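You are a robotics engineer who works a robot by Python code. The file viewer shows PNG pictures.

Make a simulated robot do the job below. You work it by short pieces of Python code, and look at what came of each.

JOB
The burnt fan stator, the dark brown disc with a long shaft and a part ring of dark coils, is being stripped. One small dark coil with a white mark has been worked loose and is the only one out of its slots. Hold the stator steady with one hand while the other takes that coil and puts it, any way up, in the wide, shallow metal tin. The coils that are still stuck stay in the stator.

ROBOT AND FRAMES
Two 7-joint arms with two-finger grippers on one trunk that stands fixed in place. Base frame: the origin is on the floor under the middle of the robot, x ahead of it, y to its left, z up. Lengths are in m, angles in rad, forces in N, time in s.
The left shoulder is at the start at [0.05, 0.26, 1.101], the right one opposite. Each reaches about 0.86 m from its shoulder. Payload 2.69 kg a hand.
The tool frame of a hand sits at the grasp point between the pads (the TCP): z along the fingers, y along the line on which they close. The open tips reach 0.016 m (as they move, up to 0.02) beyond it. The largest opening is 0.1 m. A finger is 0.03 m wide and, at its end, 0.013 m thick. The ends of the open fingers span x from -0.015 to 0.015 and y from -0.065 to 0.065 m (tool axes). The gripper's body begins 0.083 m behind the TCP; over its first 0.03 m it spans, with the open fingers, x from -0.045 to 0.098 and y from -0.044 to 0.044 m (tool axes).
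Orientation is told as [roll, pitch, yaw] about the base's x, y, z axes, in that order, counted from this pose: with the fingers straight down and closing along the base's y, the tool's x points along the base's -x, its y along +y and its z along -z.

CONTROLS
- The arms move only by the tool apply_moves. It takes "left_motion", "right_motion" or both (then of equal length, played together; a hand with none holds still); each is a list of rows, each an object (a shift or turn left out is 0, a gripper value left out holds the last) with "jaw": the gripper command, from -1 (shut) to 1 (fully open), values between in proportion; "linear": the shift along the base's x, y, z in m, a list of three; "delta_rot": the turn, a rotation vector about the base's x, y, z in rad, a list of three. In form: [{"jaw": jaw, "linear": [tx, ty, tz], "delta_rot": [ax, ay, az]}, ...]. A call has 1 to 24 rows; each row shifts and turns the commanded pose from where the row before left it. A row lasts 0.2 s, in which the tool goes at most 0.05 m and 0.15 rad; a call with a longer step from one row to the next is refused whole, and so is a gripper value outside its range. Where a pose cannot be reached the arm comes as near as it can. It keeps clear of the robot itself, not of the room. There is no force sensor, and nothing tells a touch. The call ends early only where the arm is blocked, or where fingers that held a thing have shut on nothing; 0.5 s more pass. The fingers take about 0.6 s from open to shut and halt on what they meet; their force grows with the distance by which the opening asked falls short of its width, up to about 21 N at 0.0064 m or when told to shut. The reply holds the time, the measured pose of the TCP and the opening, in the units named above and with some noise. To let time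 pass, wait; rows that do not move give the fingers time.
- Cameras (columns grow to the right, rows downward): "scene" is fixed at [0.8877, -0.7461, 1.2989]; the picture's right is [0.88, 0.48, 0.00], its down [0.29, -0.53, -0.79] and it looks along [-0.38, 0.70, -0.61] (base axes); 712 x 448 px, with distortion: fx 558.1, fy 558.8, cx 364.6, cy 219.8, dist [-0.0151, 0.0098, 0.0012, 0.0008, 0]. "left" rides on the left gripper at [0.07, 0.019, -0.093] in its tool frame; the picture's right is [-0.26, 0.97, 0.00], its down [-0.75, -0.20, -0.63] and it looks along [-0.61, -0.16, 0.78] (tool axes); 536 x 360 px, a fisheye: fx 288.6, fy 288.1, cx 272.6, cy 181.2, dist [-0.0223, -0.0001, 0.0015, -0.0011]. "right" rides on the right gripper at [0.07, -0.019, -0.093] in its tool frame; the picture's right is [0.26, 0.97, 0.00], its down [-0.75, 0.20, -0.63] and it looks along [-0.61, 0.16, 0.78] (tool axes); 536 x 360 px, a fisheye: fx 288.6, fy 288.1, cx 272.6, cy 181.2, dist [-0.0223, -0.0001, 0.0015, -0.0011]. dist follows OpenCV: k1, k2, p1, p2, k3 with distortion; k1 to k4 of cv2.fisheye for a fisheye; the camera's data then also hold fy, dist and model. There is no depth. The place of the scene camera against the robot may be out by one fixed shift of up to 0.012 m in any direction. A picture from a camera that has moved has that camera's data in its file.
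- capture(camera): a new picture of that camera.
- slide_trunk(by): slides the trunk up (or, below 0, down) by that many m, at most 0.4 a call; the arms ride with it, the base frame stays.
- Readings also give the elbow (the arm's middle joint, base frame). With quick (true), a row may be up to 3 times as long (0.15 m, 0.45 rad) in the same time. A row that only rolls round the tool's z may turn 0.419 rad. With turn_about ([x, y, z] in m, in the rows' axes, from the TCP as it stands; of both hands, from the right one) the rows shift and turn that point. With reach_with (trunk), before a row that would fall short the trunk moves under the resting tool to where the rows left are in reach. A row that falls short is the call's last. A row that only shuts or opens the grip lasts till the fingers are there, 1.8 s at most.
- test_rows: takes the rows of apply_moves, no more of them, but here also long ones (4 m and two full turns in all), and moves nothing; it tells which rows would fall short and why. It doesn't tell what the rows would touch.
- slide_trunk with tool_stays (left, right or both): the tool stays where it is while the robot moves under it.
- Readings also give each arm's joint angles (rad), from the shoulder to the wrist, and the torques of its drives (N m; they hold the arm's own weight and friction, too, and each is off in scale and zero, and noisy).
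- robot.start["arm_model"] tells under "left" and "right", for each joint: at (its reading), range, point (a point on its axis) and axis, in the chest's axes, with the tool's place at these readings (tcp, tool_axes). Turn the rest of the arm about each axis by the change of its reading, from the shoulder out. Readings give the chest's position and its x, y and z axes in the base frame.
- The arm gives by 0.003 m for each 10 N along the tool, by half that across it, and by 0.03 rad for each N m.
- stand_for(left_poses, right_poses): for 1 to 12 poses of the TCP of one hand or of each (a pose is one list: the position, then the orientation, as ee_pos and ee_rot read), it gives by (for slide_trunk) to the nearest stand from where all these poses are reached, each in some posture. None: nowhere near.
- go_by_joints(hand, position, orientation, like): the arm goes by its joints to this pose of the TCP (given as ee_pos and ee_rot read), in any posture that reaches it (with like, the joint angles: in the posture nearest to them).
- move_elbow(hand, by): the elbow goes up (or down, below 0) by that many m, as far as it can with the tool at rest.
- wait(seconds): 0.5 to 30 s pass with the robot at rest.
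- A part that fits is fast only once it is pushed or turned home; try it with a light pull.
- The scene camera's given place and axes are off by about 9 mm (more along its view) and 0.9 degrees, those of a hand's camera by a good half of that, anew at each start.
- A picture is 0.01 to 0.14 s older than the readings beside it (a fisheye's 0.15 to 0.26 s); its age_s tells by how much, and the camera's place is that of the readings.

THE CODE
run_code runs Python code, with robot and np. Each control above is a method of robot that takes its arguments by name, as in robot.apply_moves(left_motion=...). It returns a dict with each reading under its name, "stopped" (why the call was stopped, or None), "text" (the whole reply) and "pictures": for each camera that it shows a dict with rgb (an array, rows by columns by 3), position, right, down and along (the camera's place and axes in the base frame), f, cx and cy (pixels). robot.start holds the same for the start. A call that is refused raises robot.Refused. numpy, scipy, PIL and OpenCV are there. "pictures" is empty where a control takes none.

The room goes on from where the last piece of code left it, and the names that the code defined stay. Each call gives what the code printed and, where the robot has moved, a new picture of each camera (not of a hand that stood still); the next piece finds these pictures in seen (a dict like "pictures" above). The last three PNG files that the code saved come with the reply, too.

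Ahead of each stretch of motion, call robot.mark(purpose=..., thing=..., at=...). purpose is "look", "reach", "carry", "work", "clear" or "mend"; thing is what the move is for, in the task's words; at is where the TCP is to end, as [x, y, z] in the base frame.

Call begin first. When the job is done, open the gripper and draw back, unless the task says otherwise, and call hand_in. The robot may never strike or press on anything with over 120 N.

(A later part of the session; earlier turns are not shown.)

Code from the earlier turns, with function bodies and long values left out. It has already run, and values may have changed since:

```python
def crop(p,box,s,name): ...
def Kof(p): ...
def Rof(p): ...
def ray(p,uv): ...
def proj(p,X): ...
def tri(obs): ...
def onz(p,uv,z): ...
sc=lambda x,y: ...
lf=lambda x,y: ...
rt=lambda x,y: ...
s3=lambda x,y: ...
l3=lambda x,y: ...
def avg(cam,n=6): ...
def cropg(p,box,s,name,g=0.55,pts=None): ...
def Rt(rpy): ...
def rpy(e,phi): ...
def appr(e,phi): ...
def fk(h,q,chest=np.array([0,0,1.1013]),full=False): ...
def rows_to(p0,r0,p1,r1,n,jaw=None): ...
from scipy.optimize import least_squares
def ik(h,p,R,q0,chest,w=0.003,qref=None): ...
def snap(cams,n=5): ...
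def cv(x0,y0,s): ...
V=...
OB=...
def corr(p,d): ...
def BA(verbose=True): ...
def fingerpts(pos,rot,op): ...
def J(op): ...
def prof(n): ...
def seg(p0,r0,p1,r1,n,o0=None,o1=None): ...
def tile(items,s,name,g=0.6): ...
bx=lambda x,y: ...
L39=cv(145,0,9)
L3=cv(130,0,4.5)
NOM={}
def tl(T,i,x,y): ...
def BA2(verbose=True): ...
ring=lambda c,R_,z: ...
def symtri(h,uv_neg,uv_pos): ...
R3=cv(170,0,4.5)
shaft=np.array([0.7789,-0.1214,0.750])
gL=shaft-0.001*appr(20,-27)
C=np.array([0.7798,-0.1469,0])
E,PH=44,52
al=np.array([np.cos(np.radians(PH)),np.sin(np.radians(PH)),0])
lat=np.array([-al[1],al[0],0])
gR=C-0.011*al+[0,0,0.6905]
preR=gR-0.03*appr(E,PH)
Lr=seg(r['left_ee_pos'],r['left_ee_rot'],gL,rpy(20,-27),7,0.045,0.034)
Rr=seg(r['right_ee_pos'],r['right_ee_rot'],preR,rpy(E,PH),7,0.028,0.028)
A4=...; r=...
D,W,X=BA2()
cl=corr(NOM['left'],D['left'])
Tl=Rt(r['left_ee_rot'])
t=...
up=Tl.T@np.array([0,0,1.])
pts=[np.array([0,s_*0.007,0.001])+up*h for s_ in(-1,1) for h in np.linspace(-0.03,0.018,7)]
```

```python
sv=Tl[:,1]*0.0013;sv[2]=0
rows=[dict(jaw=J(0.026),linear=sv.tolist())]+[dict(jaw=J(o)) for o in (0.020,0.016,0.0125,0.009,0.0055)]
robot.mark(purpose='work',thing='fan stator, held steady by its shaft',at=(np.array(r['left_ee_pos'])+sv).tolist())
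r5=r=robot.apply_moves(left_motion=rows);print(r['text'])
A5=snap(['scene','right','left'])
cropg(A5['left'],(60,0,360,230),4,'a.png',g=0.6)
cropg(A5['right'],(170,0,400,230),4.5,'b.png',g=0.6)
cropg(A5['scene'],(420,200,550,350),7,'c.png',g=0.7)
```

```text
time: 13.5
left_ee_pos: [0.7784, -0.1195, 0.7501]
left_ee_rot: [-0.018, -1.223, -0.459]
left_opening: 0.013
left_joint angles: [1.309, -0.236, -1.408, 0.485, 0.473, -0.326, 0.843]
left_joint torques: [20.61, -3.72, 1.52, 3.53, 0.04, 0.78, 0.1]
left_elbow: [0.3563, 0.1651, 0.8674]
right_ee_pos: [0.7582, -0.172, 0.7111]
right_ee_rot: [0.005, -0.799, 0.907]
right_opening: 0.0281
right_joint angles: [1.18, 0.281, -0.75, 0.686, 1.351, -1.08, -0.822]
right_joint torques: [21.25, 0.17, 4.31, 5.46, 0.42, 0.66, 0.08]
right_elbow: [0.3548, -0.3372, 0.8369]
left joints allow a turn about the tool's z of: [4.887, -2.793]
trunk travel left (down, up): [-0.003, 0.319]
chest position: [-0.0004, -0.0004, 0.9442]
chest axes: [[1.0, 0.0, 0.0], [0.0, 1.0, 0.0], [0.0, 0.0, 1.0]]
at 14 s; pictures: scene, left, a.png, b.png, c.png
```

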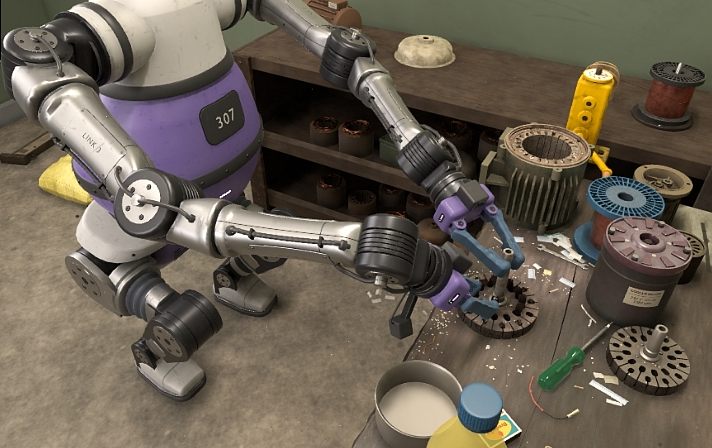

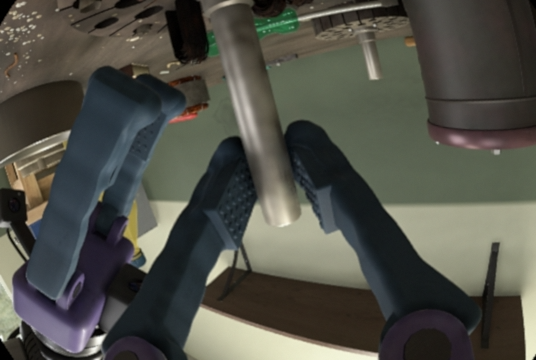

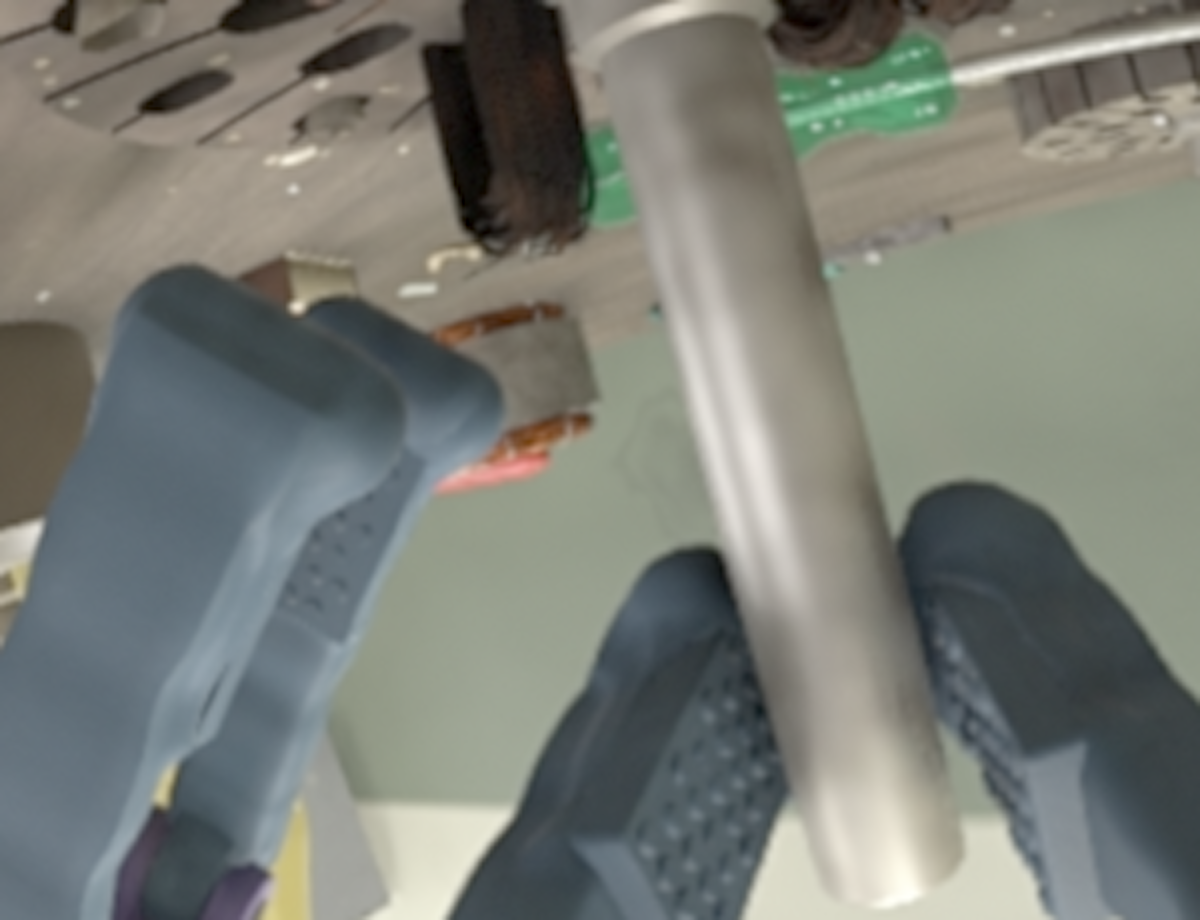

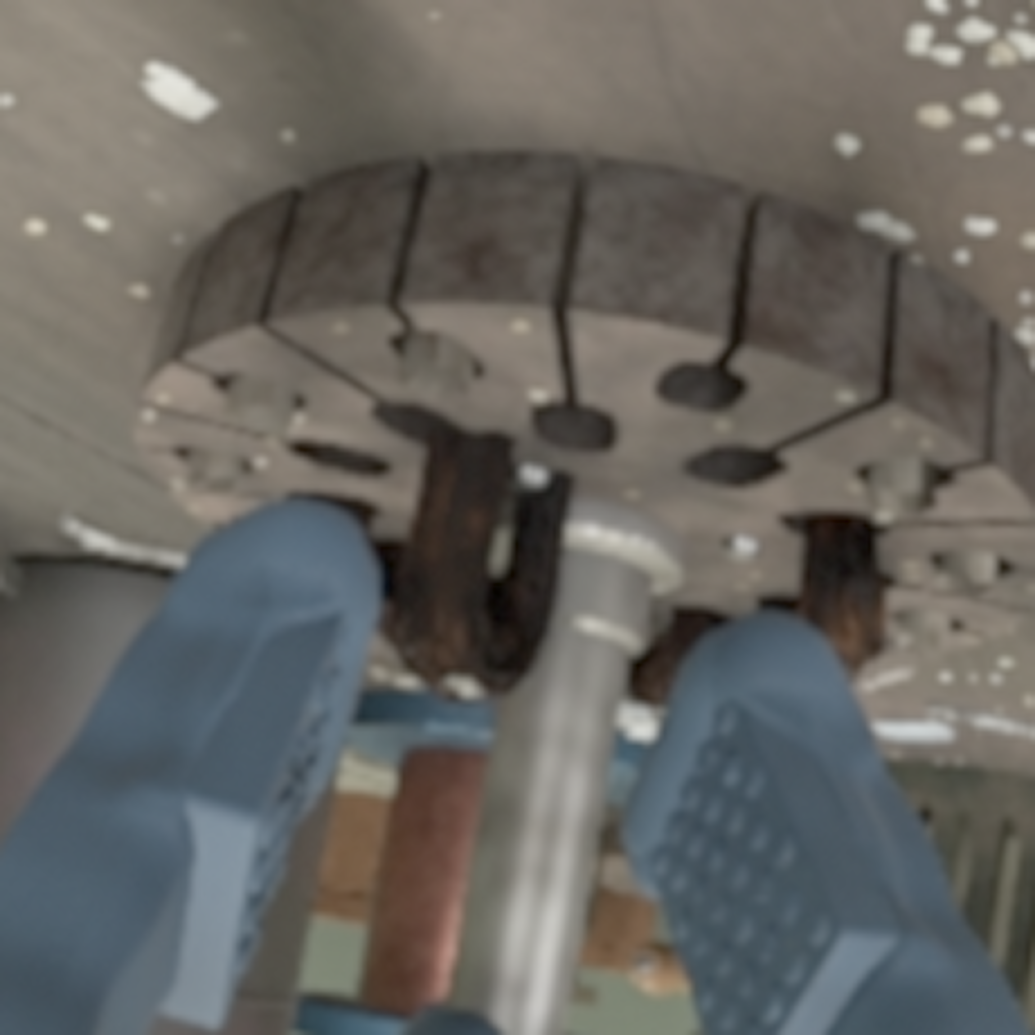

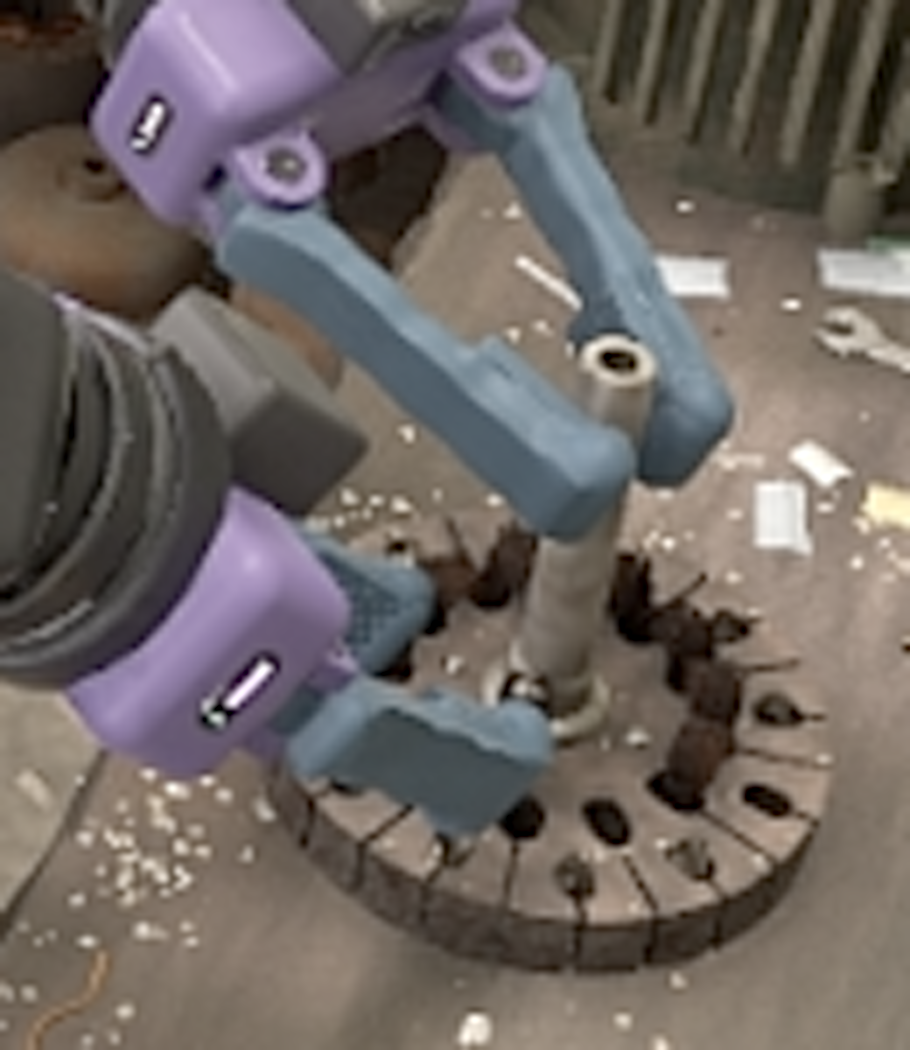

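```python
L5=cv(60,0,4)
V['l5']=('left',A5['left']);V['r5']=('right',A5['right'])
for n,uv in dict(h2=L5(357,50),o1=L5(187,92),mark=L5(535,245),top2=(376.5,78)).items(): OB[n]['l5']=uv
for n,uv in dict(h1=R3(735,464),h2=R3(573,427),o1=R3(701,386),h4=R3(339,457),rv1=R3(742,546),mark=R3(453,686),crumb=R3(179,90)).items(): OB[n]['r5']=uv
import io,contextlib
with contextlib.redirect_stdout(io.StringIO()): D,W,X=BA2()
zd=np.mean([X[n][2] for n in ('h1','h2','o1','h4')]);print('zd',zd,'mark',X['mark']*1000,'top',X['top']*1000)
# right tool pose implied by its camera
def toolpose(h,w):
    c=corr(NOM[h],D[h]);T=Rof(w)@Rof(c).T;return w['position']-T@c['position'],T
pt,Tr=toolpose('right',W['r5']);print('tcp by camera',pt*1000,'read',np.array(r['right_ee_pos'])*1000)
def raydist(o,d,a,b):
    ts=np.linspace(0,1,60)[:,None];Q=a+(b-a)*ts-o;return np.linalg.norm(Q-(Q@d)[:,None]*d,axis=1).min()
silI=[(118,320),(140,283),(185,264),(240,285),(300,320),(365,352),(398,385),(406,425),(385,475)]
silO=[(320,305),(350,297),(420,335),(480,368),(503,403),(490,440)]
silRn=[(215,530),(250,507),(300,499),(350,517),(378,560),(378,615),(350,700)]
silRp=[(840,665),(810,625),(765,614),(715,635),(680,680),(650,750),(625,830),(640,875)]
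def f(x):
    a,yc,zt,rho=x;res=[]
    for sil,s_,w,cvf in((silI,1,W['l5'],L5),(silO,-1,W['l5'],L5),(silRn,-1,W['r5'],R3),(silRp,1,W['r5'],R3)):
        for u in sil:
            o,d=ray(w,cvf(*u));res.append(raydist(o,d,pt+Tr@[a,s_*yc,zt],pt+Tr@[-a,s_*yc,zt])-rho)
    return np.array(res)*1000
s=least_squares(f,[.009,.021,.011,.0065],x_scale=.001,diff_step=1e-3);print(s.x*1000,s.fun.round(1))
cap=s.x
feet=[onz(W['r5'],R3(*u),zd) for u in [(513,435),(572,478),(428,445)]]+[onz(W['l3'],L39(*u),zd) for u in [(560,220),(635,145),(765,160)]]+[onz(W['l5'],L5(424,45),zd)]
M=X['mark']
for q in feet+[X['top'],pt]: print('along %.1f lat %.1f z %.1f'%((q-M)@al*1000,(q-M)@lat*1000,(q[2]-zd)*1000))
for u in [(412,540),(400,600),(392,630),(562,540),(552,610),(540,655)]:
    o,d=ray(W['r5'],R3(*u));q=o+d*((M-o)@al)/(d@al);print(u,'lat %.1f z %.1f'%((q-M)@lat*1000,(q[2]-zd)*1000))
cropg(A5['right'],(240,85,320,165),12,'a.png',g=0.4)
cropg(A5['left'],(150,0,230,75),12,'b.png',g=0.4)
```

```text
zd 0.6668962849219603 mark [ 780.484 -146.546  694.927] top [ 779.317 -120.937  767.338]
tcp by camera [ 758.372 -170.974  710.216] read [ 758.2 -172.   711.1]
[ 8.761 22.141 10.407  7.673] [-0.2  0.2  0.1 -0.3 -0.5 -0.1 -0.3 -0.4 -0.7 -0.4 -0.1 -0.6 -0.5 -0.7 -1.5  1.   0.8  0.7  0.8  0.4  0.  -0.5 -0.1  0.7  0.7  0.5  0.8  0.8  0.1 -0.9]
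along -7.1 lat 0.2 z 0.0
along 1.3 lat 9.3 z 0.0
along 1.9 lat -8.2 z 0.0
along -7.5 lat -1.3 z 0.0
along -0.6 lat 7.4 z 0.0
along 8.1 lat 0.4 z 0.0
along -7.4 lat -0.6 z 0.0
along 19.5 lat 16.7 z 100.4
along -32.9 lat 2.4 z 43.3
(412, 540) lat -7.9 z 12.5
(400, 600) lat -7.9 z 19.8
(392, 630) lat -8.1 z 23.3
(562, 540) lat 9.1 z 8.4
(552, 610) lat 9.4 z 17.0
(540, 655) lat 8.9 z 22.5
at 14 s; pictures: a.png, b.png
```

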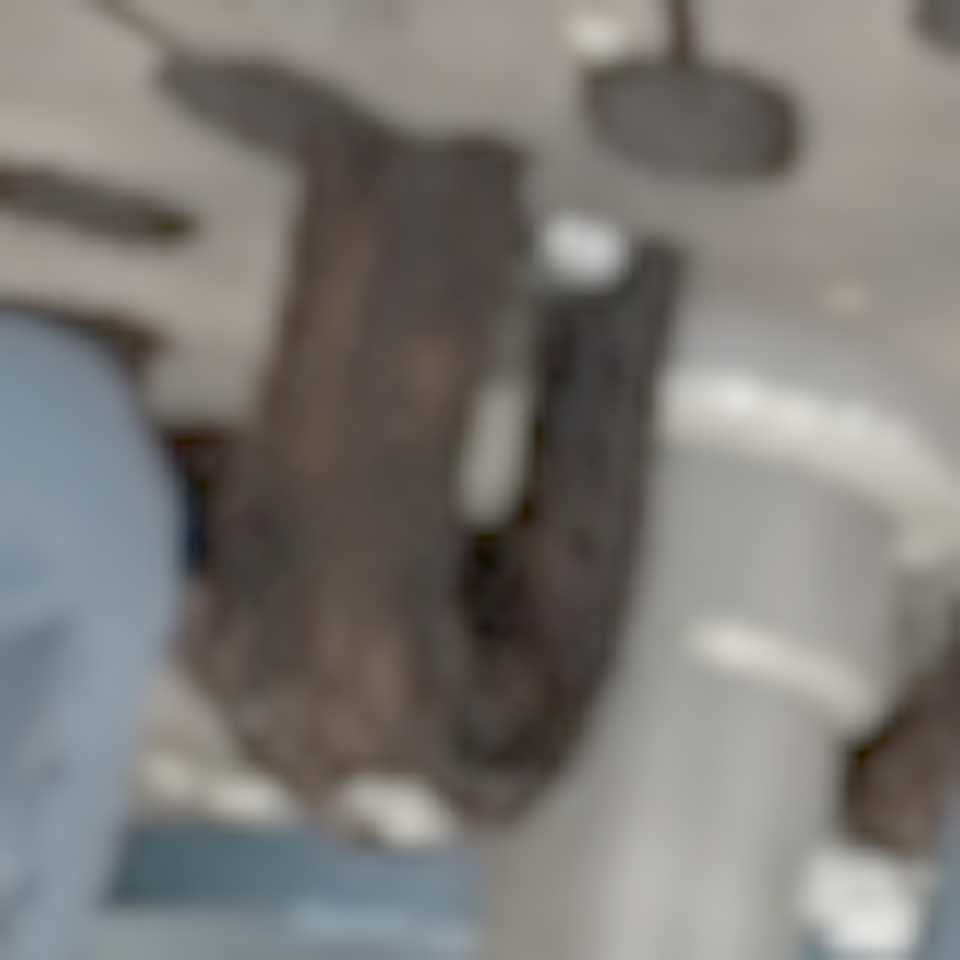

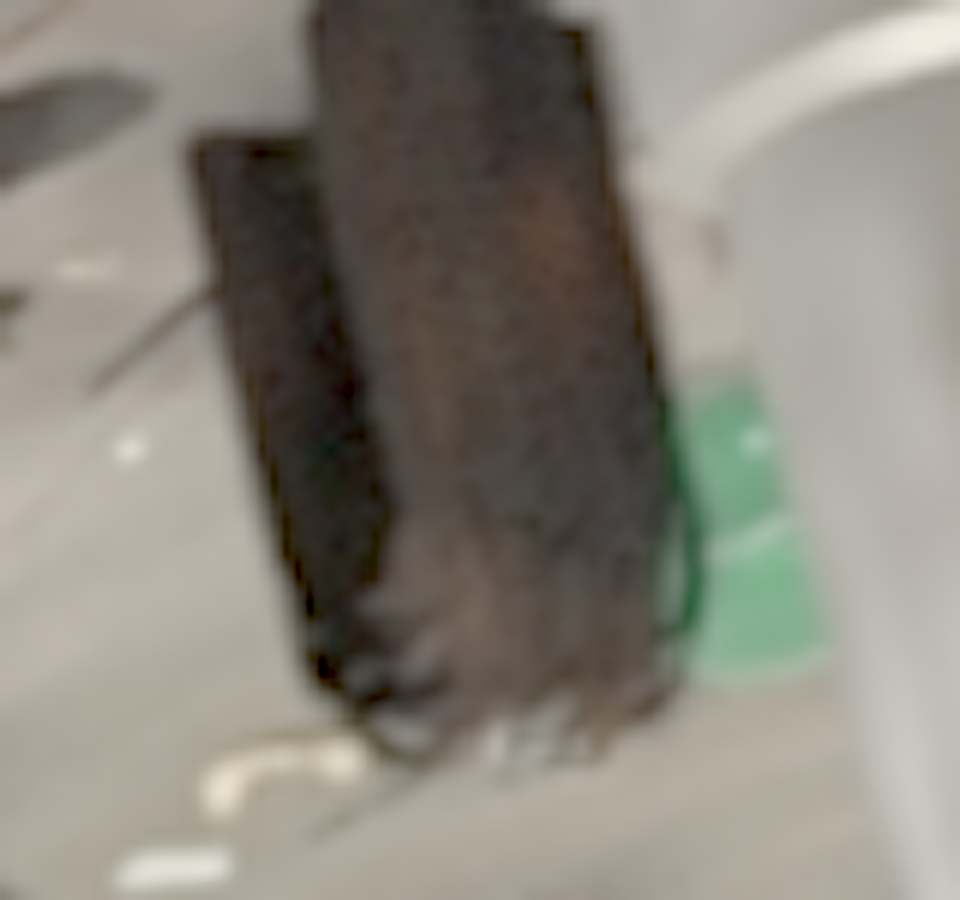

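```python
dv=0.0217*al-0.0017*lat+np.array([0,0,-0.0200])
tg=np.array(r['right_ee_pos'])+dv
rows=[dict(linear=(dv*w).tolist()) for w in (0.25,0.37,0.26,0.12)]
robot.mark(purpose='reach',thing='loose coil with the white mark',at=tg.tolist())
r6=r=robot.apply_moves(right_motion=rows);print(tg*1000,r['text'])
A6=snap(['scene','right','left'])
cropg(A6['left'],(90,0,290,150),6,'a.png',g=0.55)
cropg(A6['right'],(190,70,380,230),6,'b.png',g=0.55)
cropg(A6['scene'],(440,240,550,350),8,'c.png',g=0.7)
```

```text
[ 772.899 -155.947  691.1  ] time: 14.6
left_ee_pos: [0.7787, -0.1197, 0.7501]
left_ee_rot: [-0.018, -1.224, -0.461]
left_opening: 0.0123
left_joint angles: [1.309, -0.237, -1.408, 0.48, 0.476, -0.323, 0.841]
left_joint torques: [19.91, -3.09, 1.55, 3.83, -0.01, 0.58, 0.15]
left_elbow: [0.3567, 0.164, 0.8658]
right_ee_pos: [0.7722, -0.155, 0.6906]
right_ee_rot: [0.007, -0.8, 0.907]
right_opening: 0.0281
right_joint angles: [1.237, 0.166, -0.731, 0.438, 1.37, -1.03, -0.962]
right_joint torques: [21.56, 0.76, 2.27, 5.81, 0.38, 0.63, 0.11]
right_elbow: [0.3634, -0.2999, 0.8515]
right joints allow a turn about the tool's z of: [4.014, -1.92]
trunk travel left (down, up): [-0.003, 0.319]
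chest position: [-0.0003, -0.0003, 0.9442]
chest axes: [[1.0, -0.0001, -0.0002], [0.0001, 1.0, -0.0001], [0.0002, 0.0001, 1.0]]
at 15 s; pictures: scene, right, a.png, b.png, c.png
```

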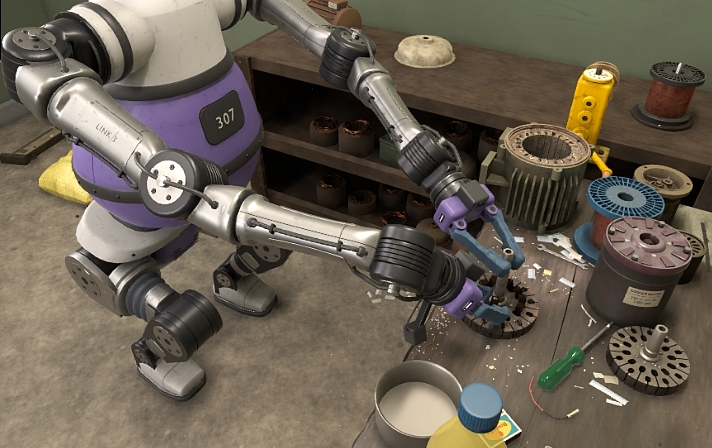

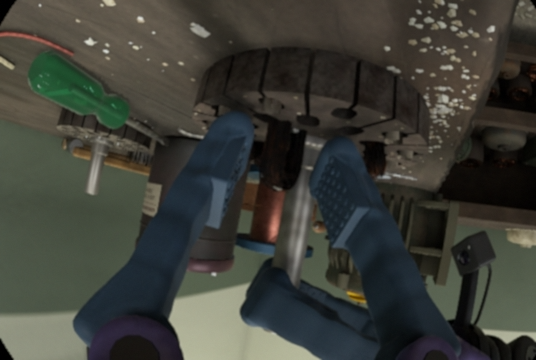

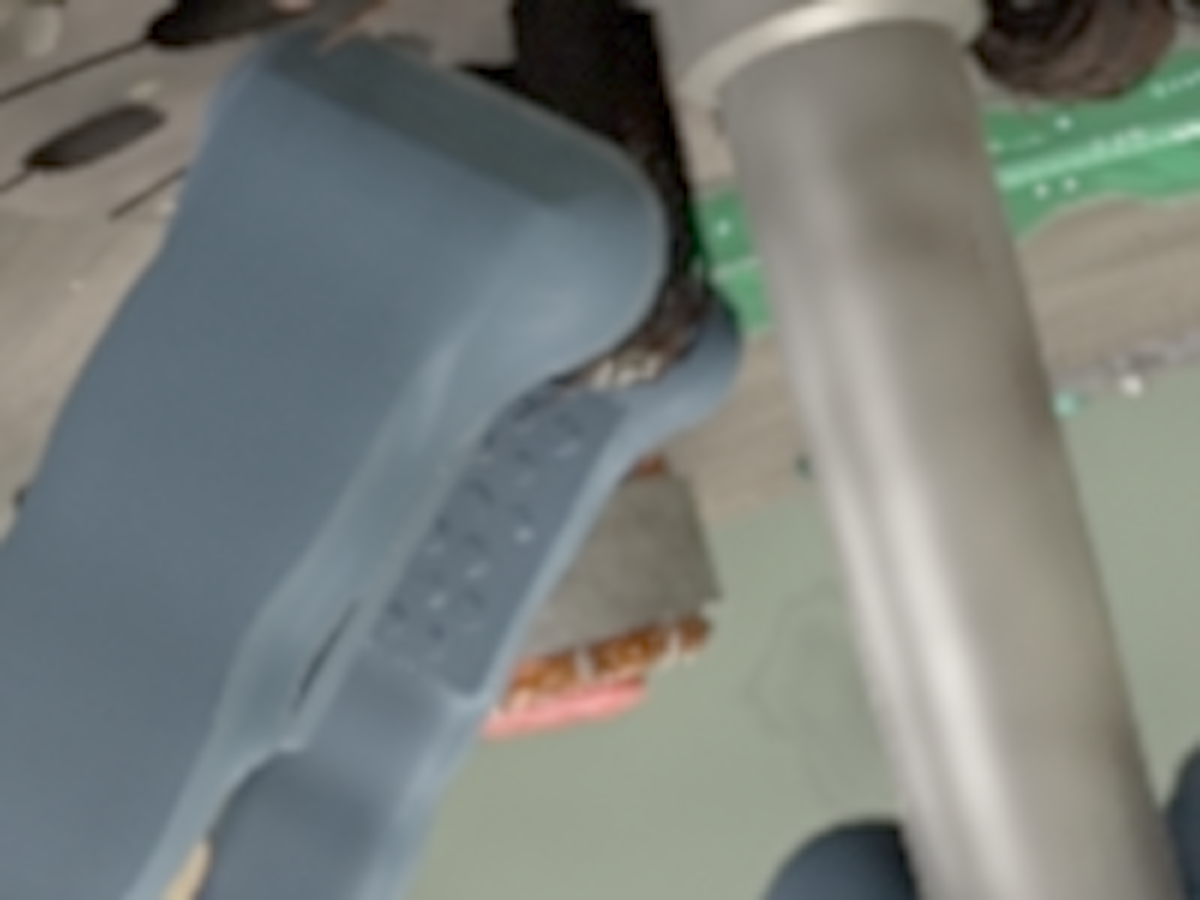

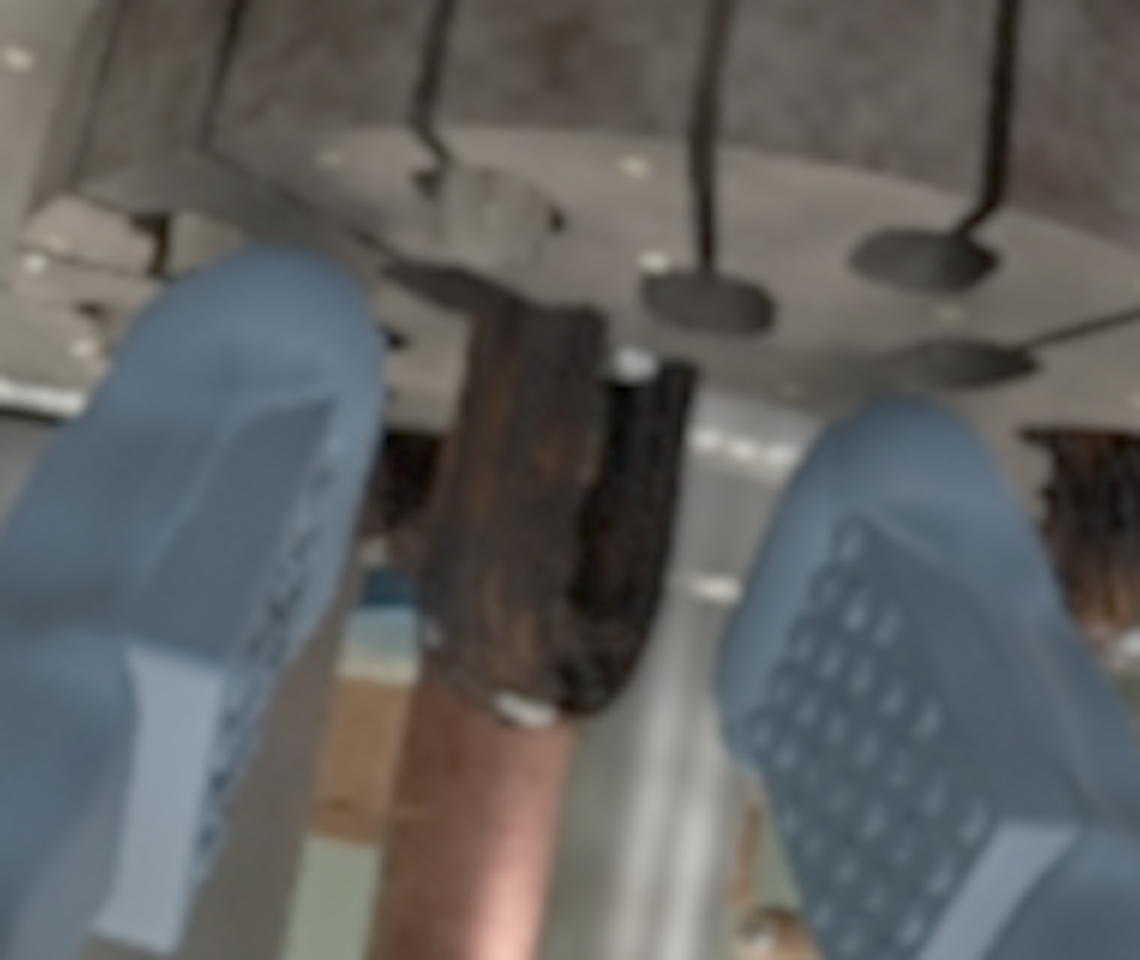

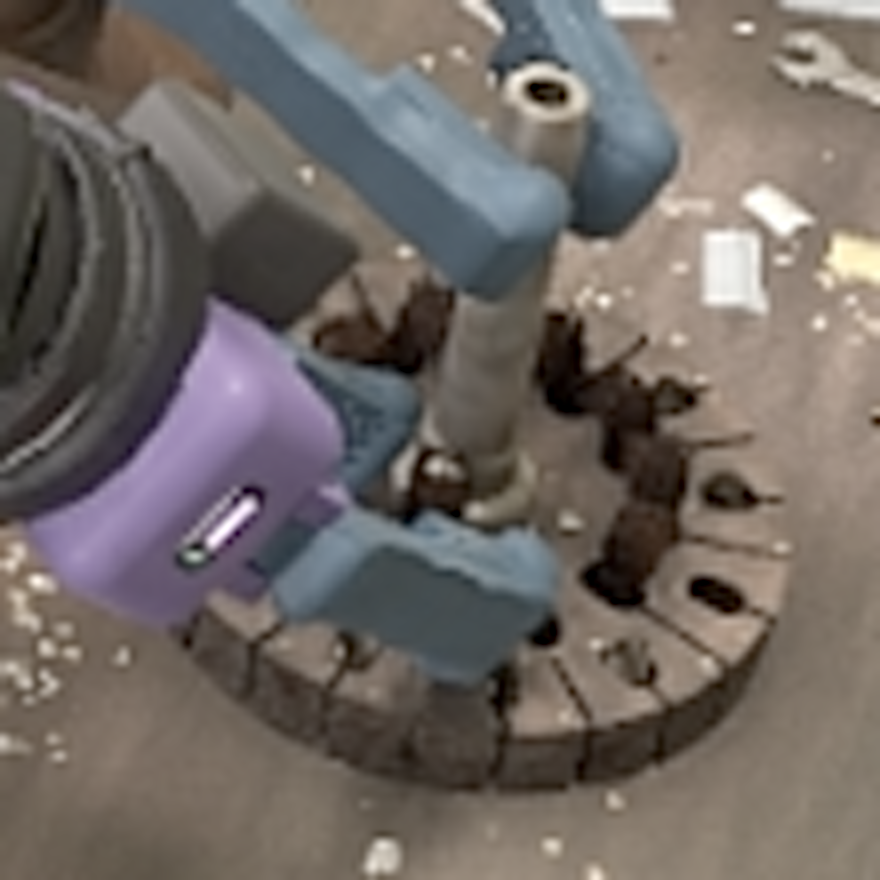

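```python
R6=cv(190,70,6);L6=cv(90,0,6)
V['r6']=('right',A6['right']);V['l6']=('left',A6['left'])
for n,uv in dict(h1=R6(962,364),h2=R6(708,303),o1=R6(924,260),mark=R6(525,710),crumb=(200,31)).items(): OB[n]['r6']=uv
for n,uv in dict(o1=L6(96,137),mark=L6(622,368),top2=(376,78)).items(): OB[n]['l6']=uv
with contextlib.redirect_stdout(io.StringIO()): D,W,X=BA2()
zd=np.mean([X[n][2] for n in ('h1','h2','o1','h4')]);M=X['mark']
pt,Tr=toolpose('right',W['r6'])
def rel(q): return 'along %.1f lat %.1f z %.1f'%((q-M)@al*1000,(q-M)@lat*1000,(q[2]-zd)*1000)
print(zd,M*1000,'tcp',rel(pt),'| read',rel(np.array(r['right_ee_pos'])))
for u in [(455,450),(430,560),(680,480),(660,600)]:
    o,d=ray(W['r6'],R6(*u));q=o+d*((M-o)@al)/(d@al);print(u,Tr.T@(q-pt)*1000)
sI=[(215,110),(260,45),(330,28),(470,75),(610,145),(655,195),(667,250),(630,335)];sO=[(725,300),(743,345),(725,395)]
def f(x):
    a,yc,zt,rho=cap;res=[];p_=pt+x[0]*al+[0,0,x[1]]
    for sil,s_ in((sI,1),(sO,-1)):
        for u in sil:
            o,d=ray(W['l6'],L6(*u));res.append(raydist(o,d,p_+Tr@[a,s_*yc,zt],p_+Tr@[-a,s_*yc,zt])-x[2])
    return np.array(res)*1000
s=least_squares(f,[0.0005,0.0005,.0073],x_scale=.001,diff_step=1e-2);print('left cam offset',s.x*1000,s.fun.round(1))
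for u in [(735,130),(770,290),(815,450)]:
    o,d=ray(W['l6'],L6(*u));print('shaft r',raydist(o,d,np.r_[X['top'][:2],0.68],np.r_[X['top'][:2],0.72])*1000)
```

```text
0.6654873051486114 [ 780.708 -146.461  693.591] tcp along -13.5 lat -0.1 z 25.7 | read along -12.0 lat 1.4 z 25.1
(455, 450) [ 1.466 -8.216 20.186]
(430, 560) [-4.464 -8.462 14.433]
(680, 480) [ 2.538  8.604 21.286]
(660, 600) [-4.02   8.657 14.925]
left cam offset [ 0.07  -1.546  7.449] [-0.2  0.2 -0.1  0.3  0.2  0.1  0.2  0.3 -0.6 -0.2 -0.2]
shaft r 6.6207327038592485
shaft r 6.926238844661215
shaft r 6.6776897087836415
at 15 s; pictures: none, as the robot has not moved
```

```python
dv=0.0032*al+np.array([0,0,-0.0013])
robot.mark(purpose='reach',thing='loose coil with the white mark',at=(np.array(r['right_ee_pos'])+dv).tolist())
r7=r=robot.apply_moves(right_motion=[dict(linear=dv.tolist(),jaw=J(0.023))]);print(r['text'])
A7=snap(['scene','right','left'])
cropg(A7['left'],(90,0,290,150),6,'a.png',g=0.55)
cropg(A7['right'],(190,70,380,230),6,'b.png',g=0.55)
```

```text
time: 15.4
left_ee_pos: [0.7777, -0.1186, 0.7503]
left_ee_rot: [-0.018, -1.224, -0.459]
left_opening: 0.0121
left_joint angles: [1.309, -0.239, -1.408, 0.476, 0.478, -0.319, 0.84]
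left_joint torques: [19.81, -3.58, 1.3, 3.56, 0.1, 0.49, 0.11]
left_elbow: [0.3567, 0.164, 0.8658]
right_ee_pos: [0.7751, -0.1523, 0.6903]
right_ee_rot: [0.007, -0.801, 0.907]
right_opening: 0.0228
right_joint angles: [1.251, 0.147, -0.726, 0.396, 1.374, -1.023, -0.984]
right_joint torques: [22.33, -0.18, 2.5, 5.35, 0.44, 0.56, 0.08]
right_elbow: [0.3641, -0.2938, 0.8551]
right joints allow a turn about the tool's z of: [4.014, -1.92]
trunk travel left (down, up): [-0.003, 0.319]
chest position: [-0.0002, -0.0004, 0.9442]
chest axes: [[1.0, 0.0, -0.0003], [0.0, 1.0, 0.0001], [0.0003, -0.0001, 1.0]]
at 15 s; pictures: scene, right, a.png, b.png
```

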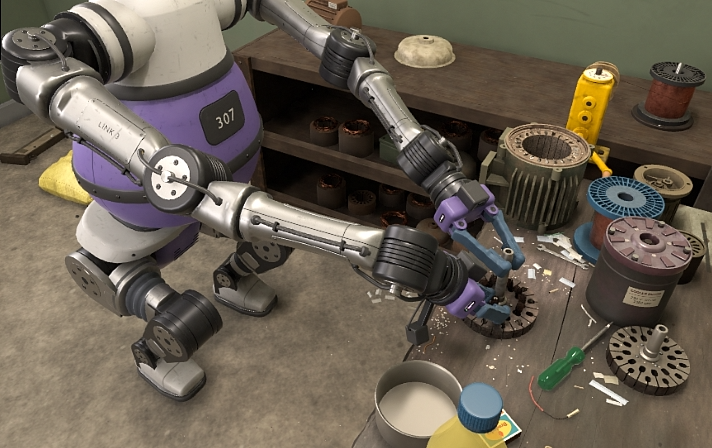

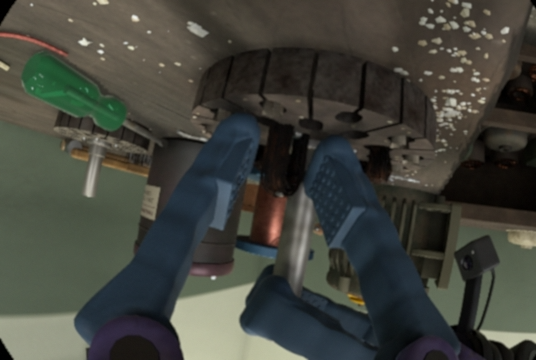

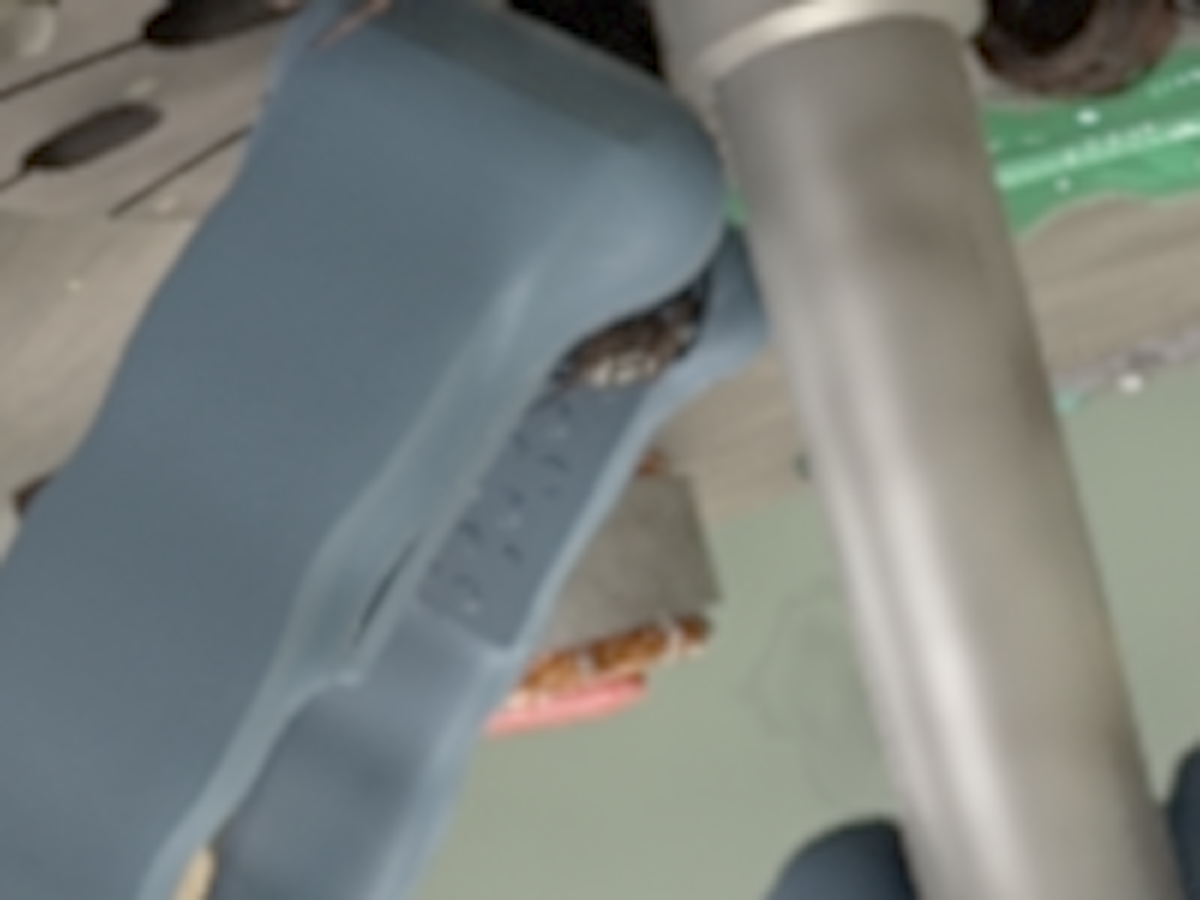

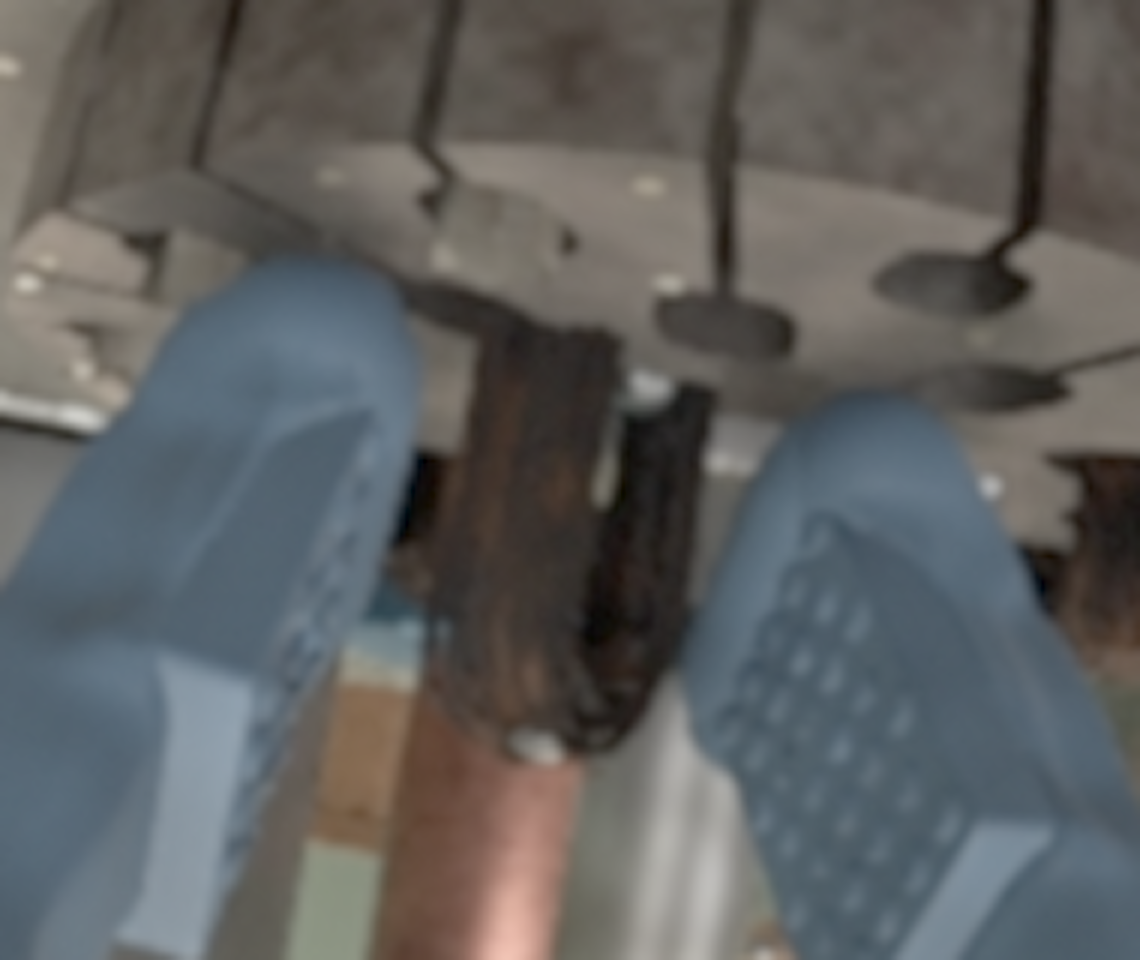

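```python
r8=r=robot.apply_moves(right_motion=[dict(jaw=J(o)) for o in (0.0185,0.015,0.0115,0.007)]);print(r['text'])
A8=snap(['scene','right','left'])
cropg(A8['left'],(90,0,290,150),6,'a.png',g=0.55)
cropg(A8['right'],(190,70,380,230),6,'b.png',g=0.55)
cropg(A8['scene'],(440,240,550,350),8,'c.png',g=0.7)
```

```text
time: 17.2
left_ee_pos: [0.7776, -0.1185, 0.7504]
left_ee_rot: [-0.018, -1.224, -0.449]
left_opening: 0.009
left_joint angles: [1.307, -0.241, -1.403, 0.478, 0.45, -0.326, 0.862]
left_joint torques: [20.67, -3.3, 1.33, 3.45, -0.04, 0.75, 0.11]
left_elbow: [0.3579, 0.1629, 0.8665]
right_ee_pos: [0.7756, -0.1527, 0.6907]
right_ee_rot: [0.007, -0.803, 0.906]
right_opening: 0.0116
right_joint angles: [1.255, 0.141, -0.724, 0.382, 1.375, -1.023, -0.991]
right_joint torques: [21.63, 0.1, 2.53, 5.5, 0.47, 0.47, 0.08]
right_elbow: [0.3661, -0.2955, 0.8593]
right joints allow a turn about the tool's z of: [4.014, -1.92]
trunk travel left (down, up): [-0.003, 0.32]
chest position: [-0.0004, -0.0004, 0.9442]
chest axes: [[1.0, 0.0, 0.0], [0.0, 1.0, 0.0], [0.0, 0.0, 1.0]]
stopped in row 3 (right hand): the held thing left the tool; the commanded pose is now the measured one
at 17 s; pictures: scene, right, a.png, b.png, c.png
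```

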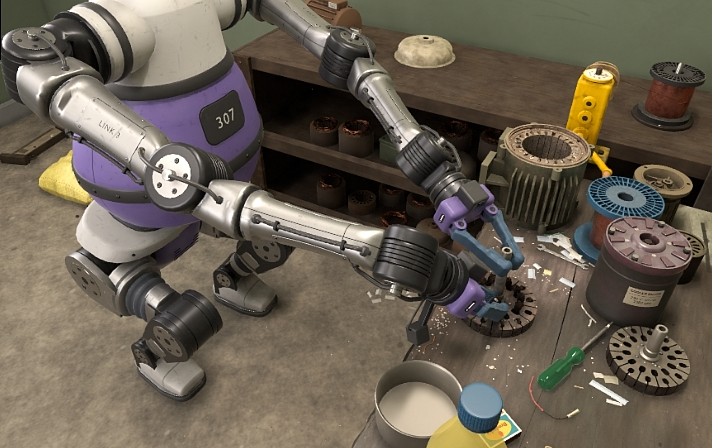

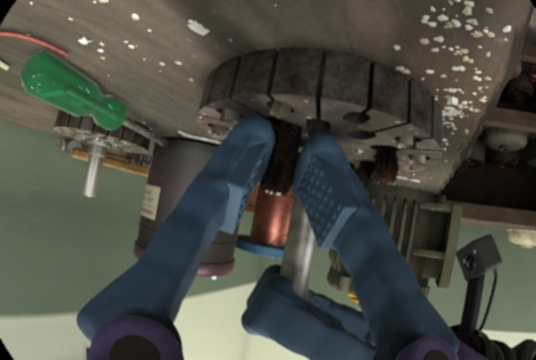

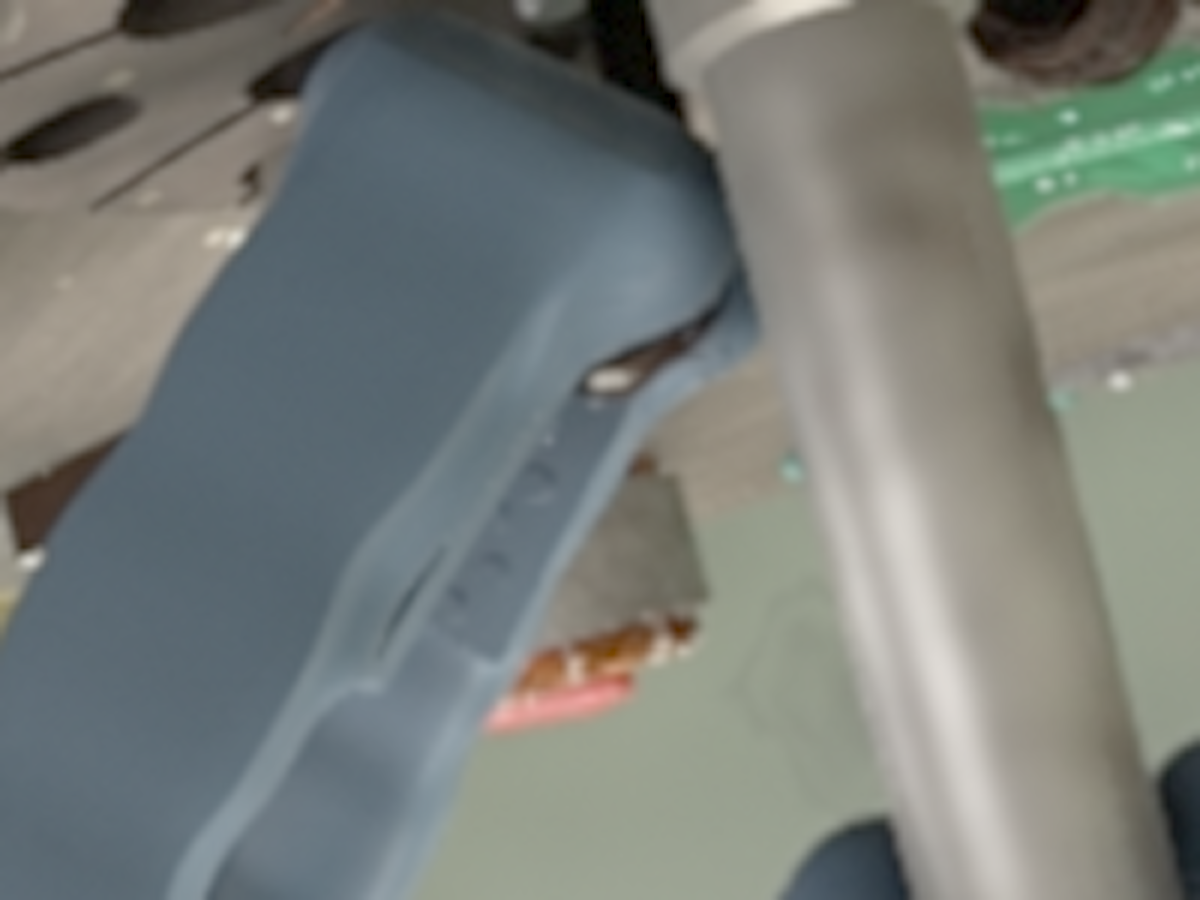

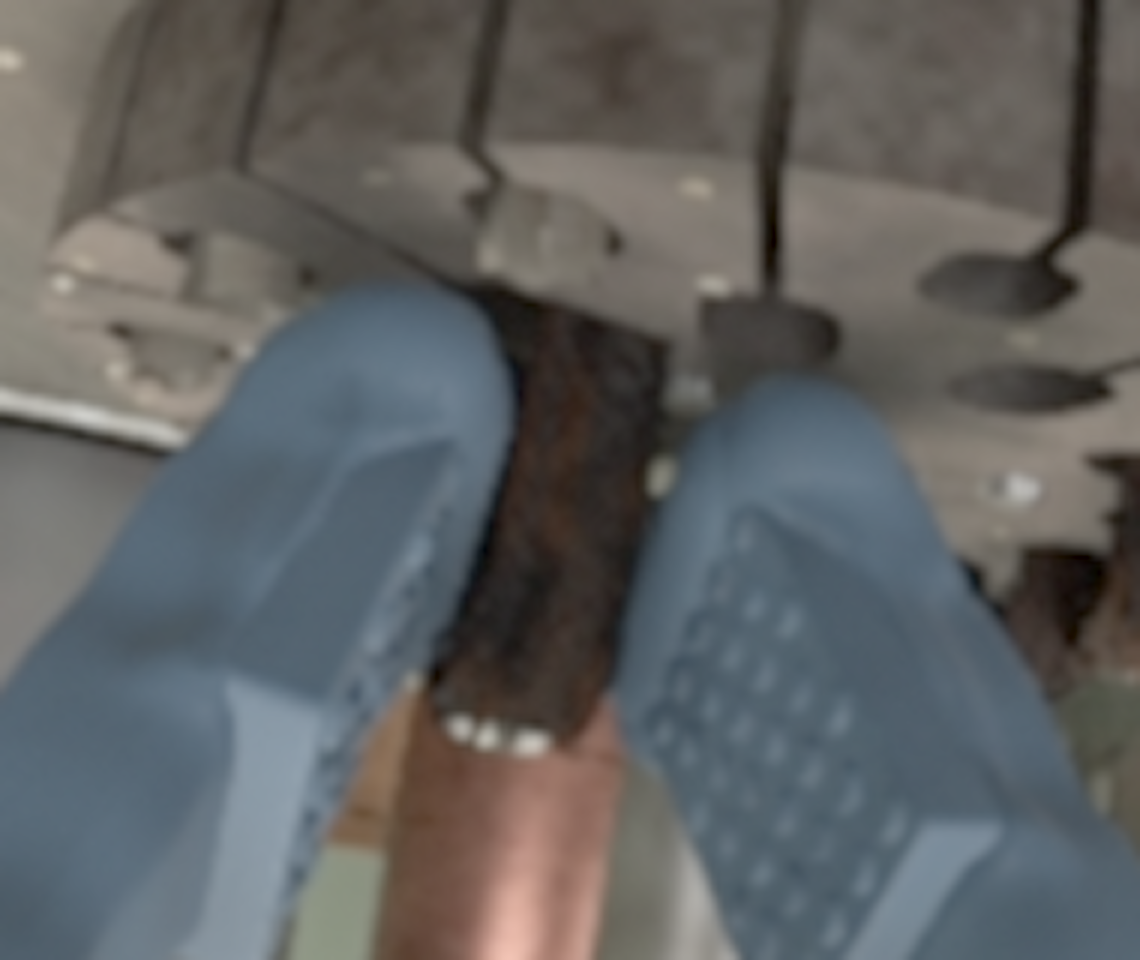

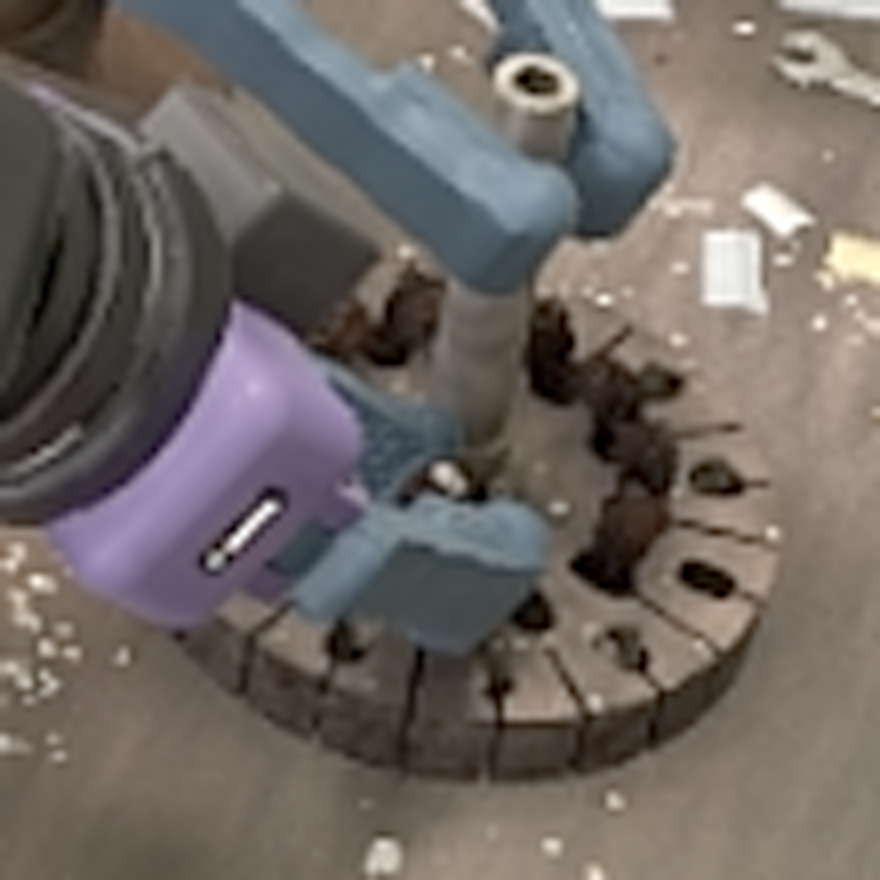

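```python
r9=r=robot.apply_moves(right_motion=[dict(jaw=J(0.0045))]);print(r['text'])
A9=snap(['scene','right','left'])
cropg(A9['left'],(90,0,350,230),4.5,'a.png',g=0.55)
cropg(A9['right'],(190,70,380,230),6,'b.png',g=0.55)
cropg(A9['scene'],(440,240,550,350),8,'c.png',g=0.7)
```

```text
time: 17.9
left_ee_pos: [0.7777, -0.1185, 0.7504]
left_ee_rot: [-0.018, -1.224, -0.449]
left_opening: 0.009
left_joint angles: [1.307, -0.241, -1.403, 0.476, 0.45, -0.326, 0.862]
left_joint torques: [20.71, -3.28, 1.51, 3.65, -0.02, 0.75, 0.08]
left_elbow: [0.3571, 0.1606, 0.8675]
right_ee_pos: [0.7756, -0.1528, 0.6906]
right_ee_rot: [0.008, -0.803, 0.905]
right_opening: 0.0091
right_joint angles: [1.255, 0.141, -0.724, 0.382, 1.375, -1.023, -0.991]
right_joint torques: [22.46, -0.14, 2.68, 5.51, 0.48, 0.51, 0.09]
right_elbow: [0.3661, -0.2955, 0.8593]
right joints allow a turn about the tool's z of: [4.014, -1.92]
trunk travel left (down, up): [-0.003, 0.32]
chest position: [-0.0004, -0.0004, 0.9442]
chest axes: [[1.0, 0.0, 0.0], [0.0, 1.0, 0.0], [0.0, 0.0, 1.0]]
at 18 s; pictures: scene, a.png, b.png, c.png
```

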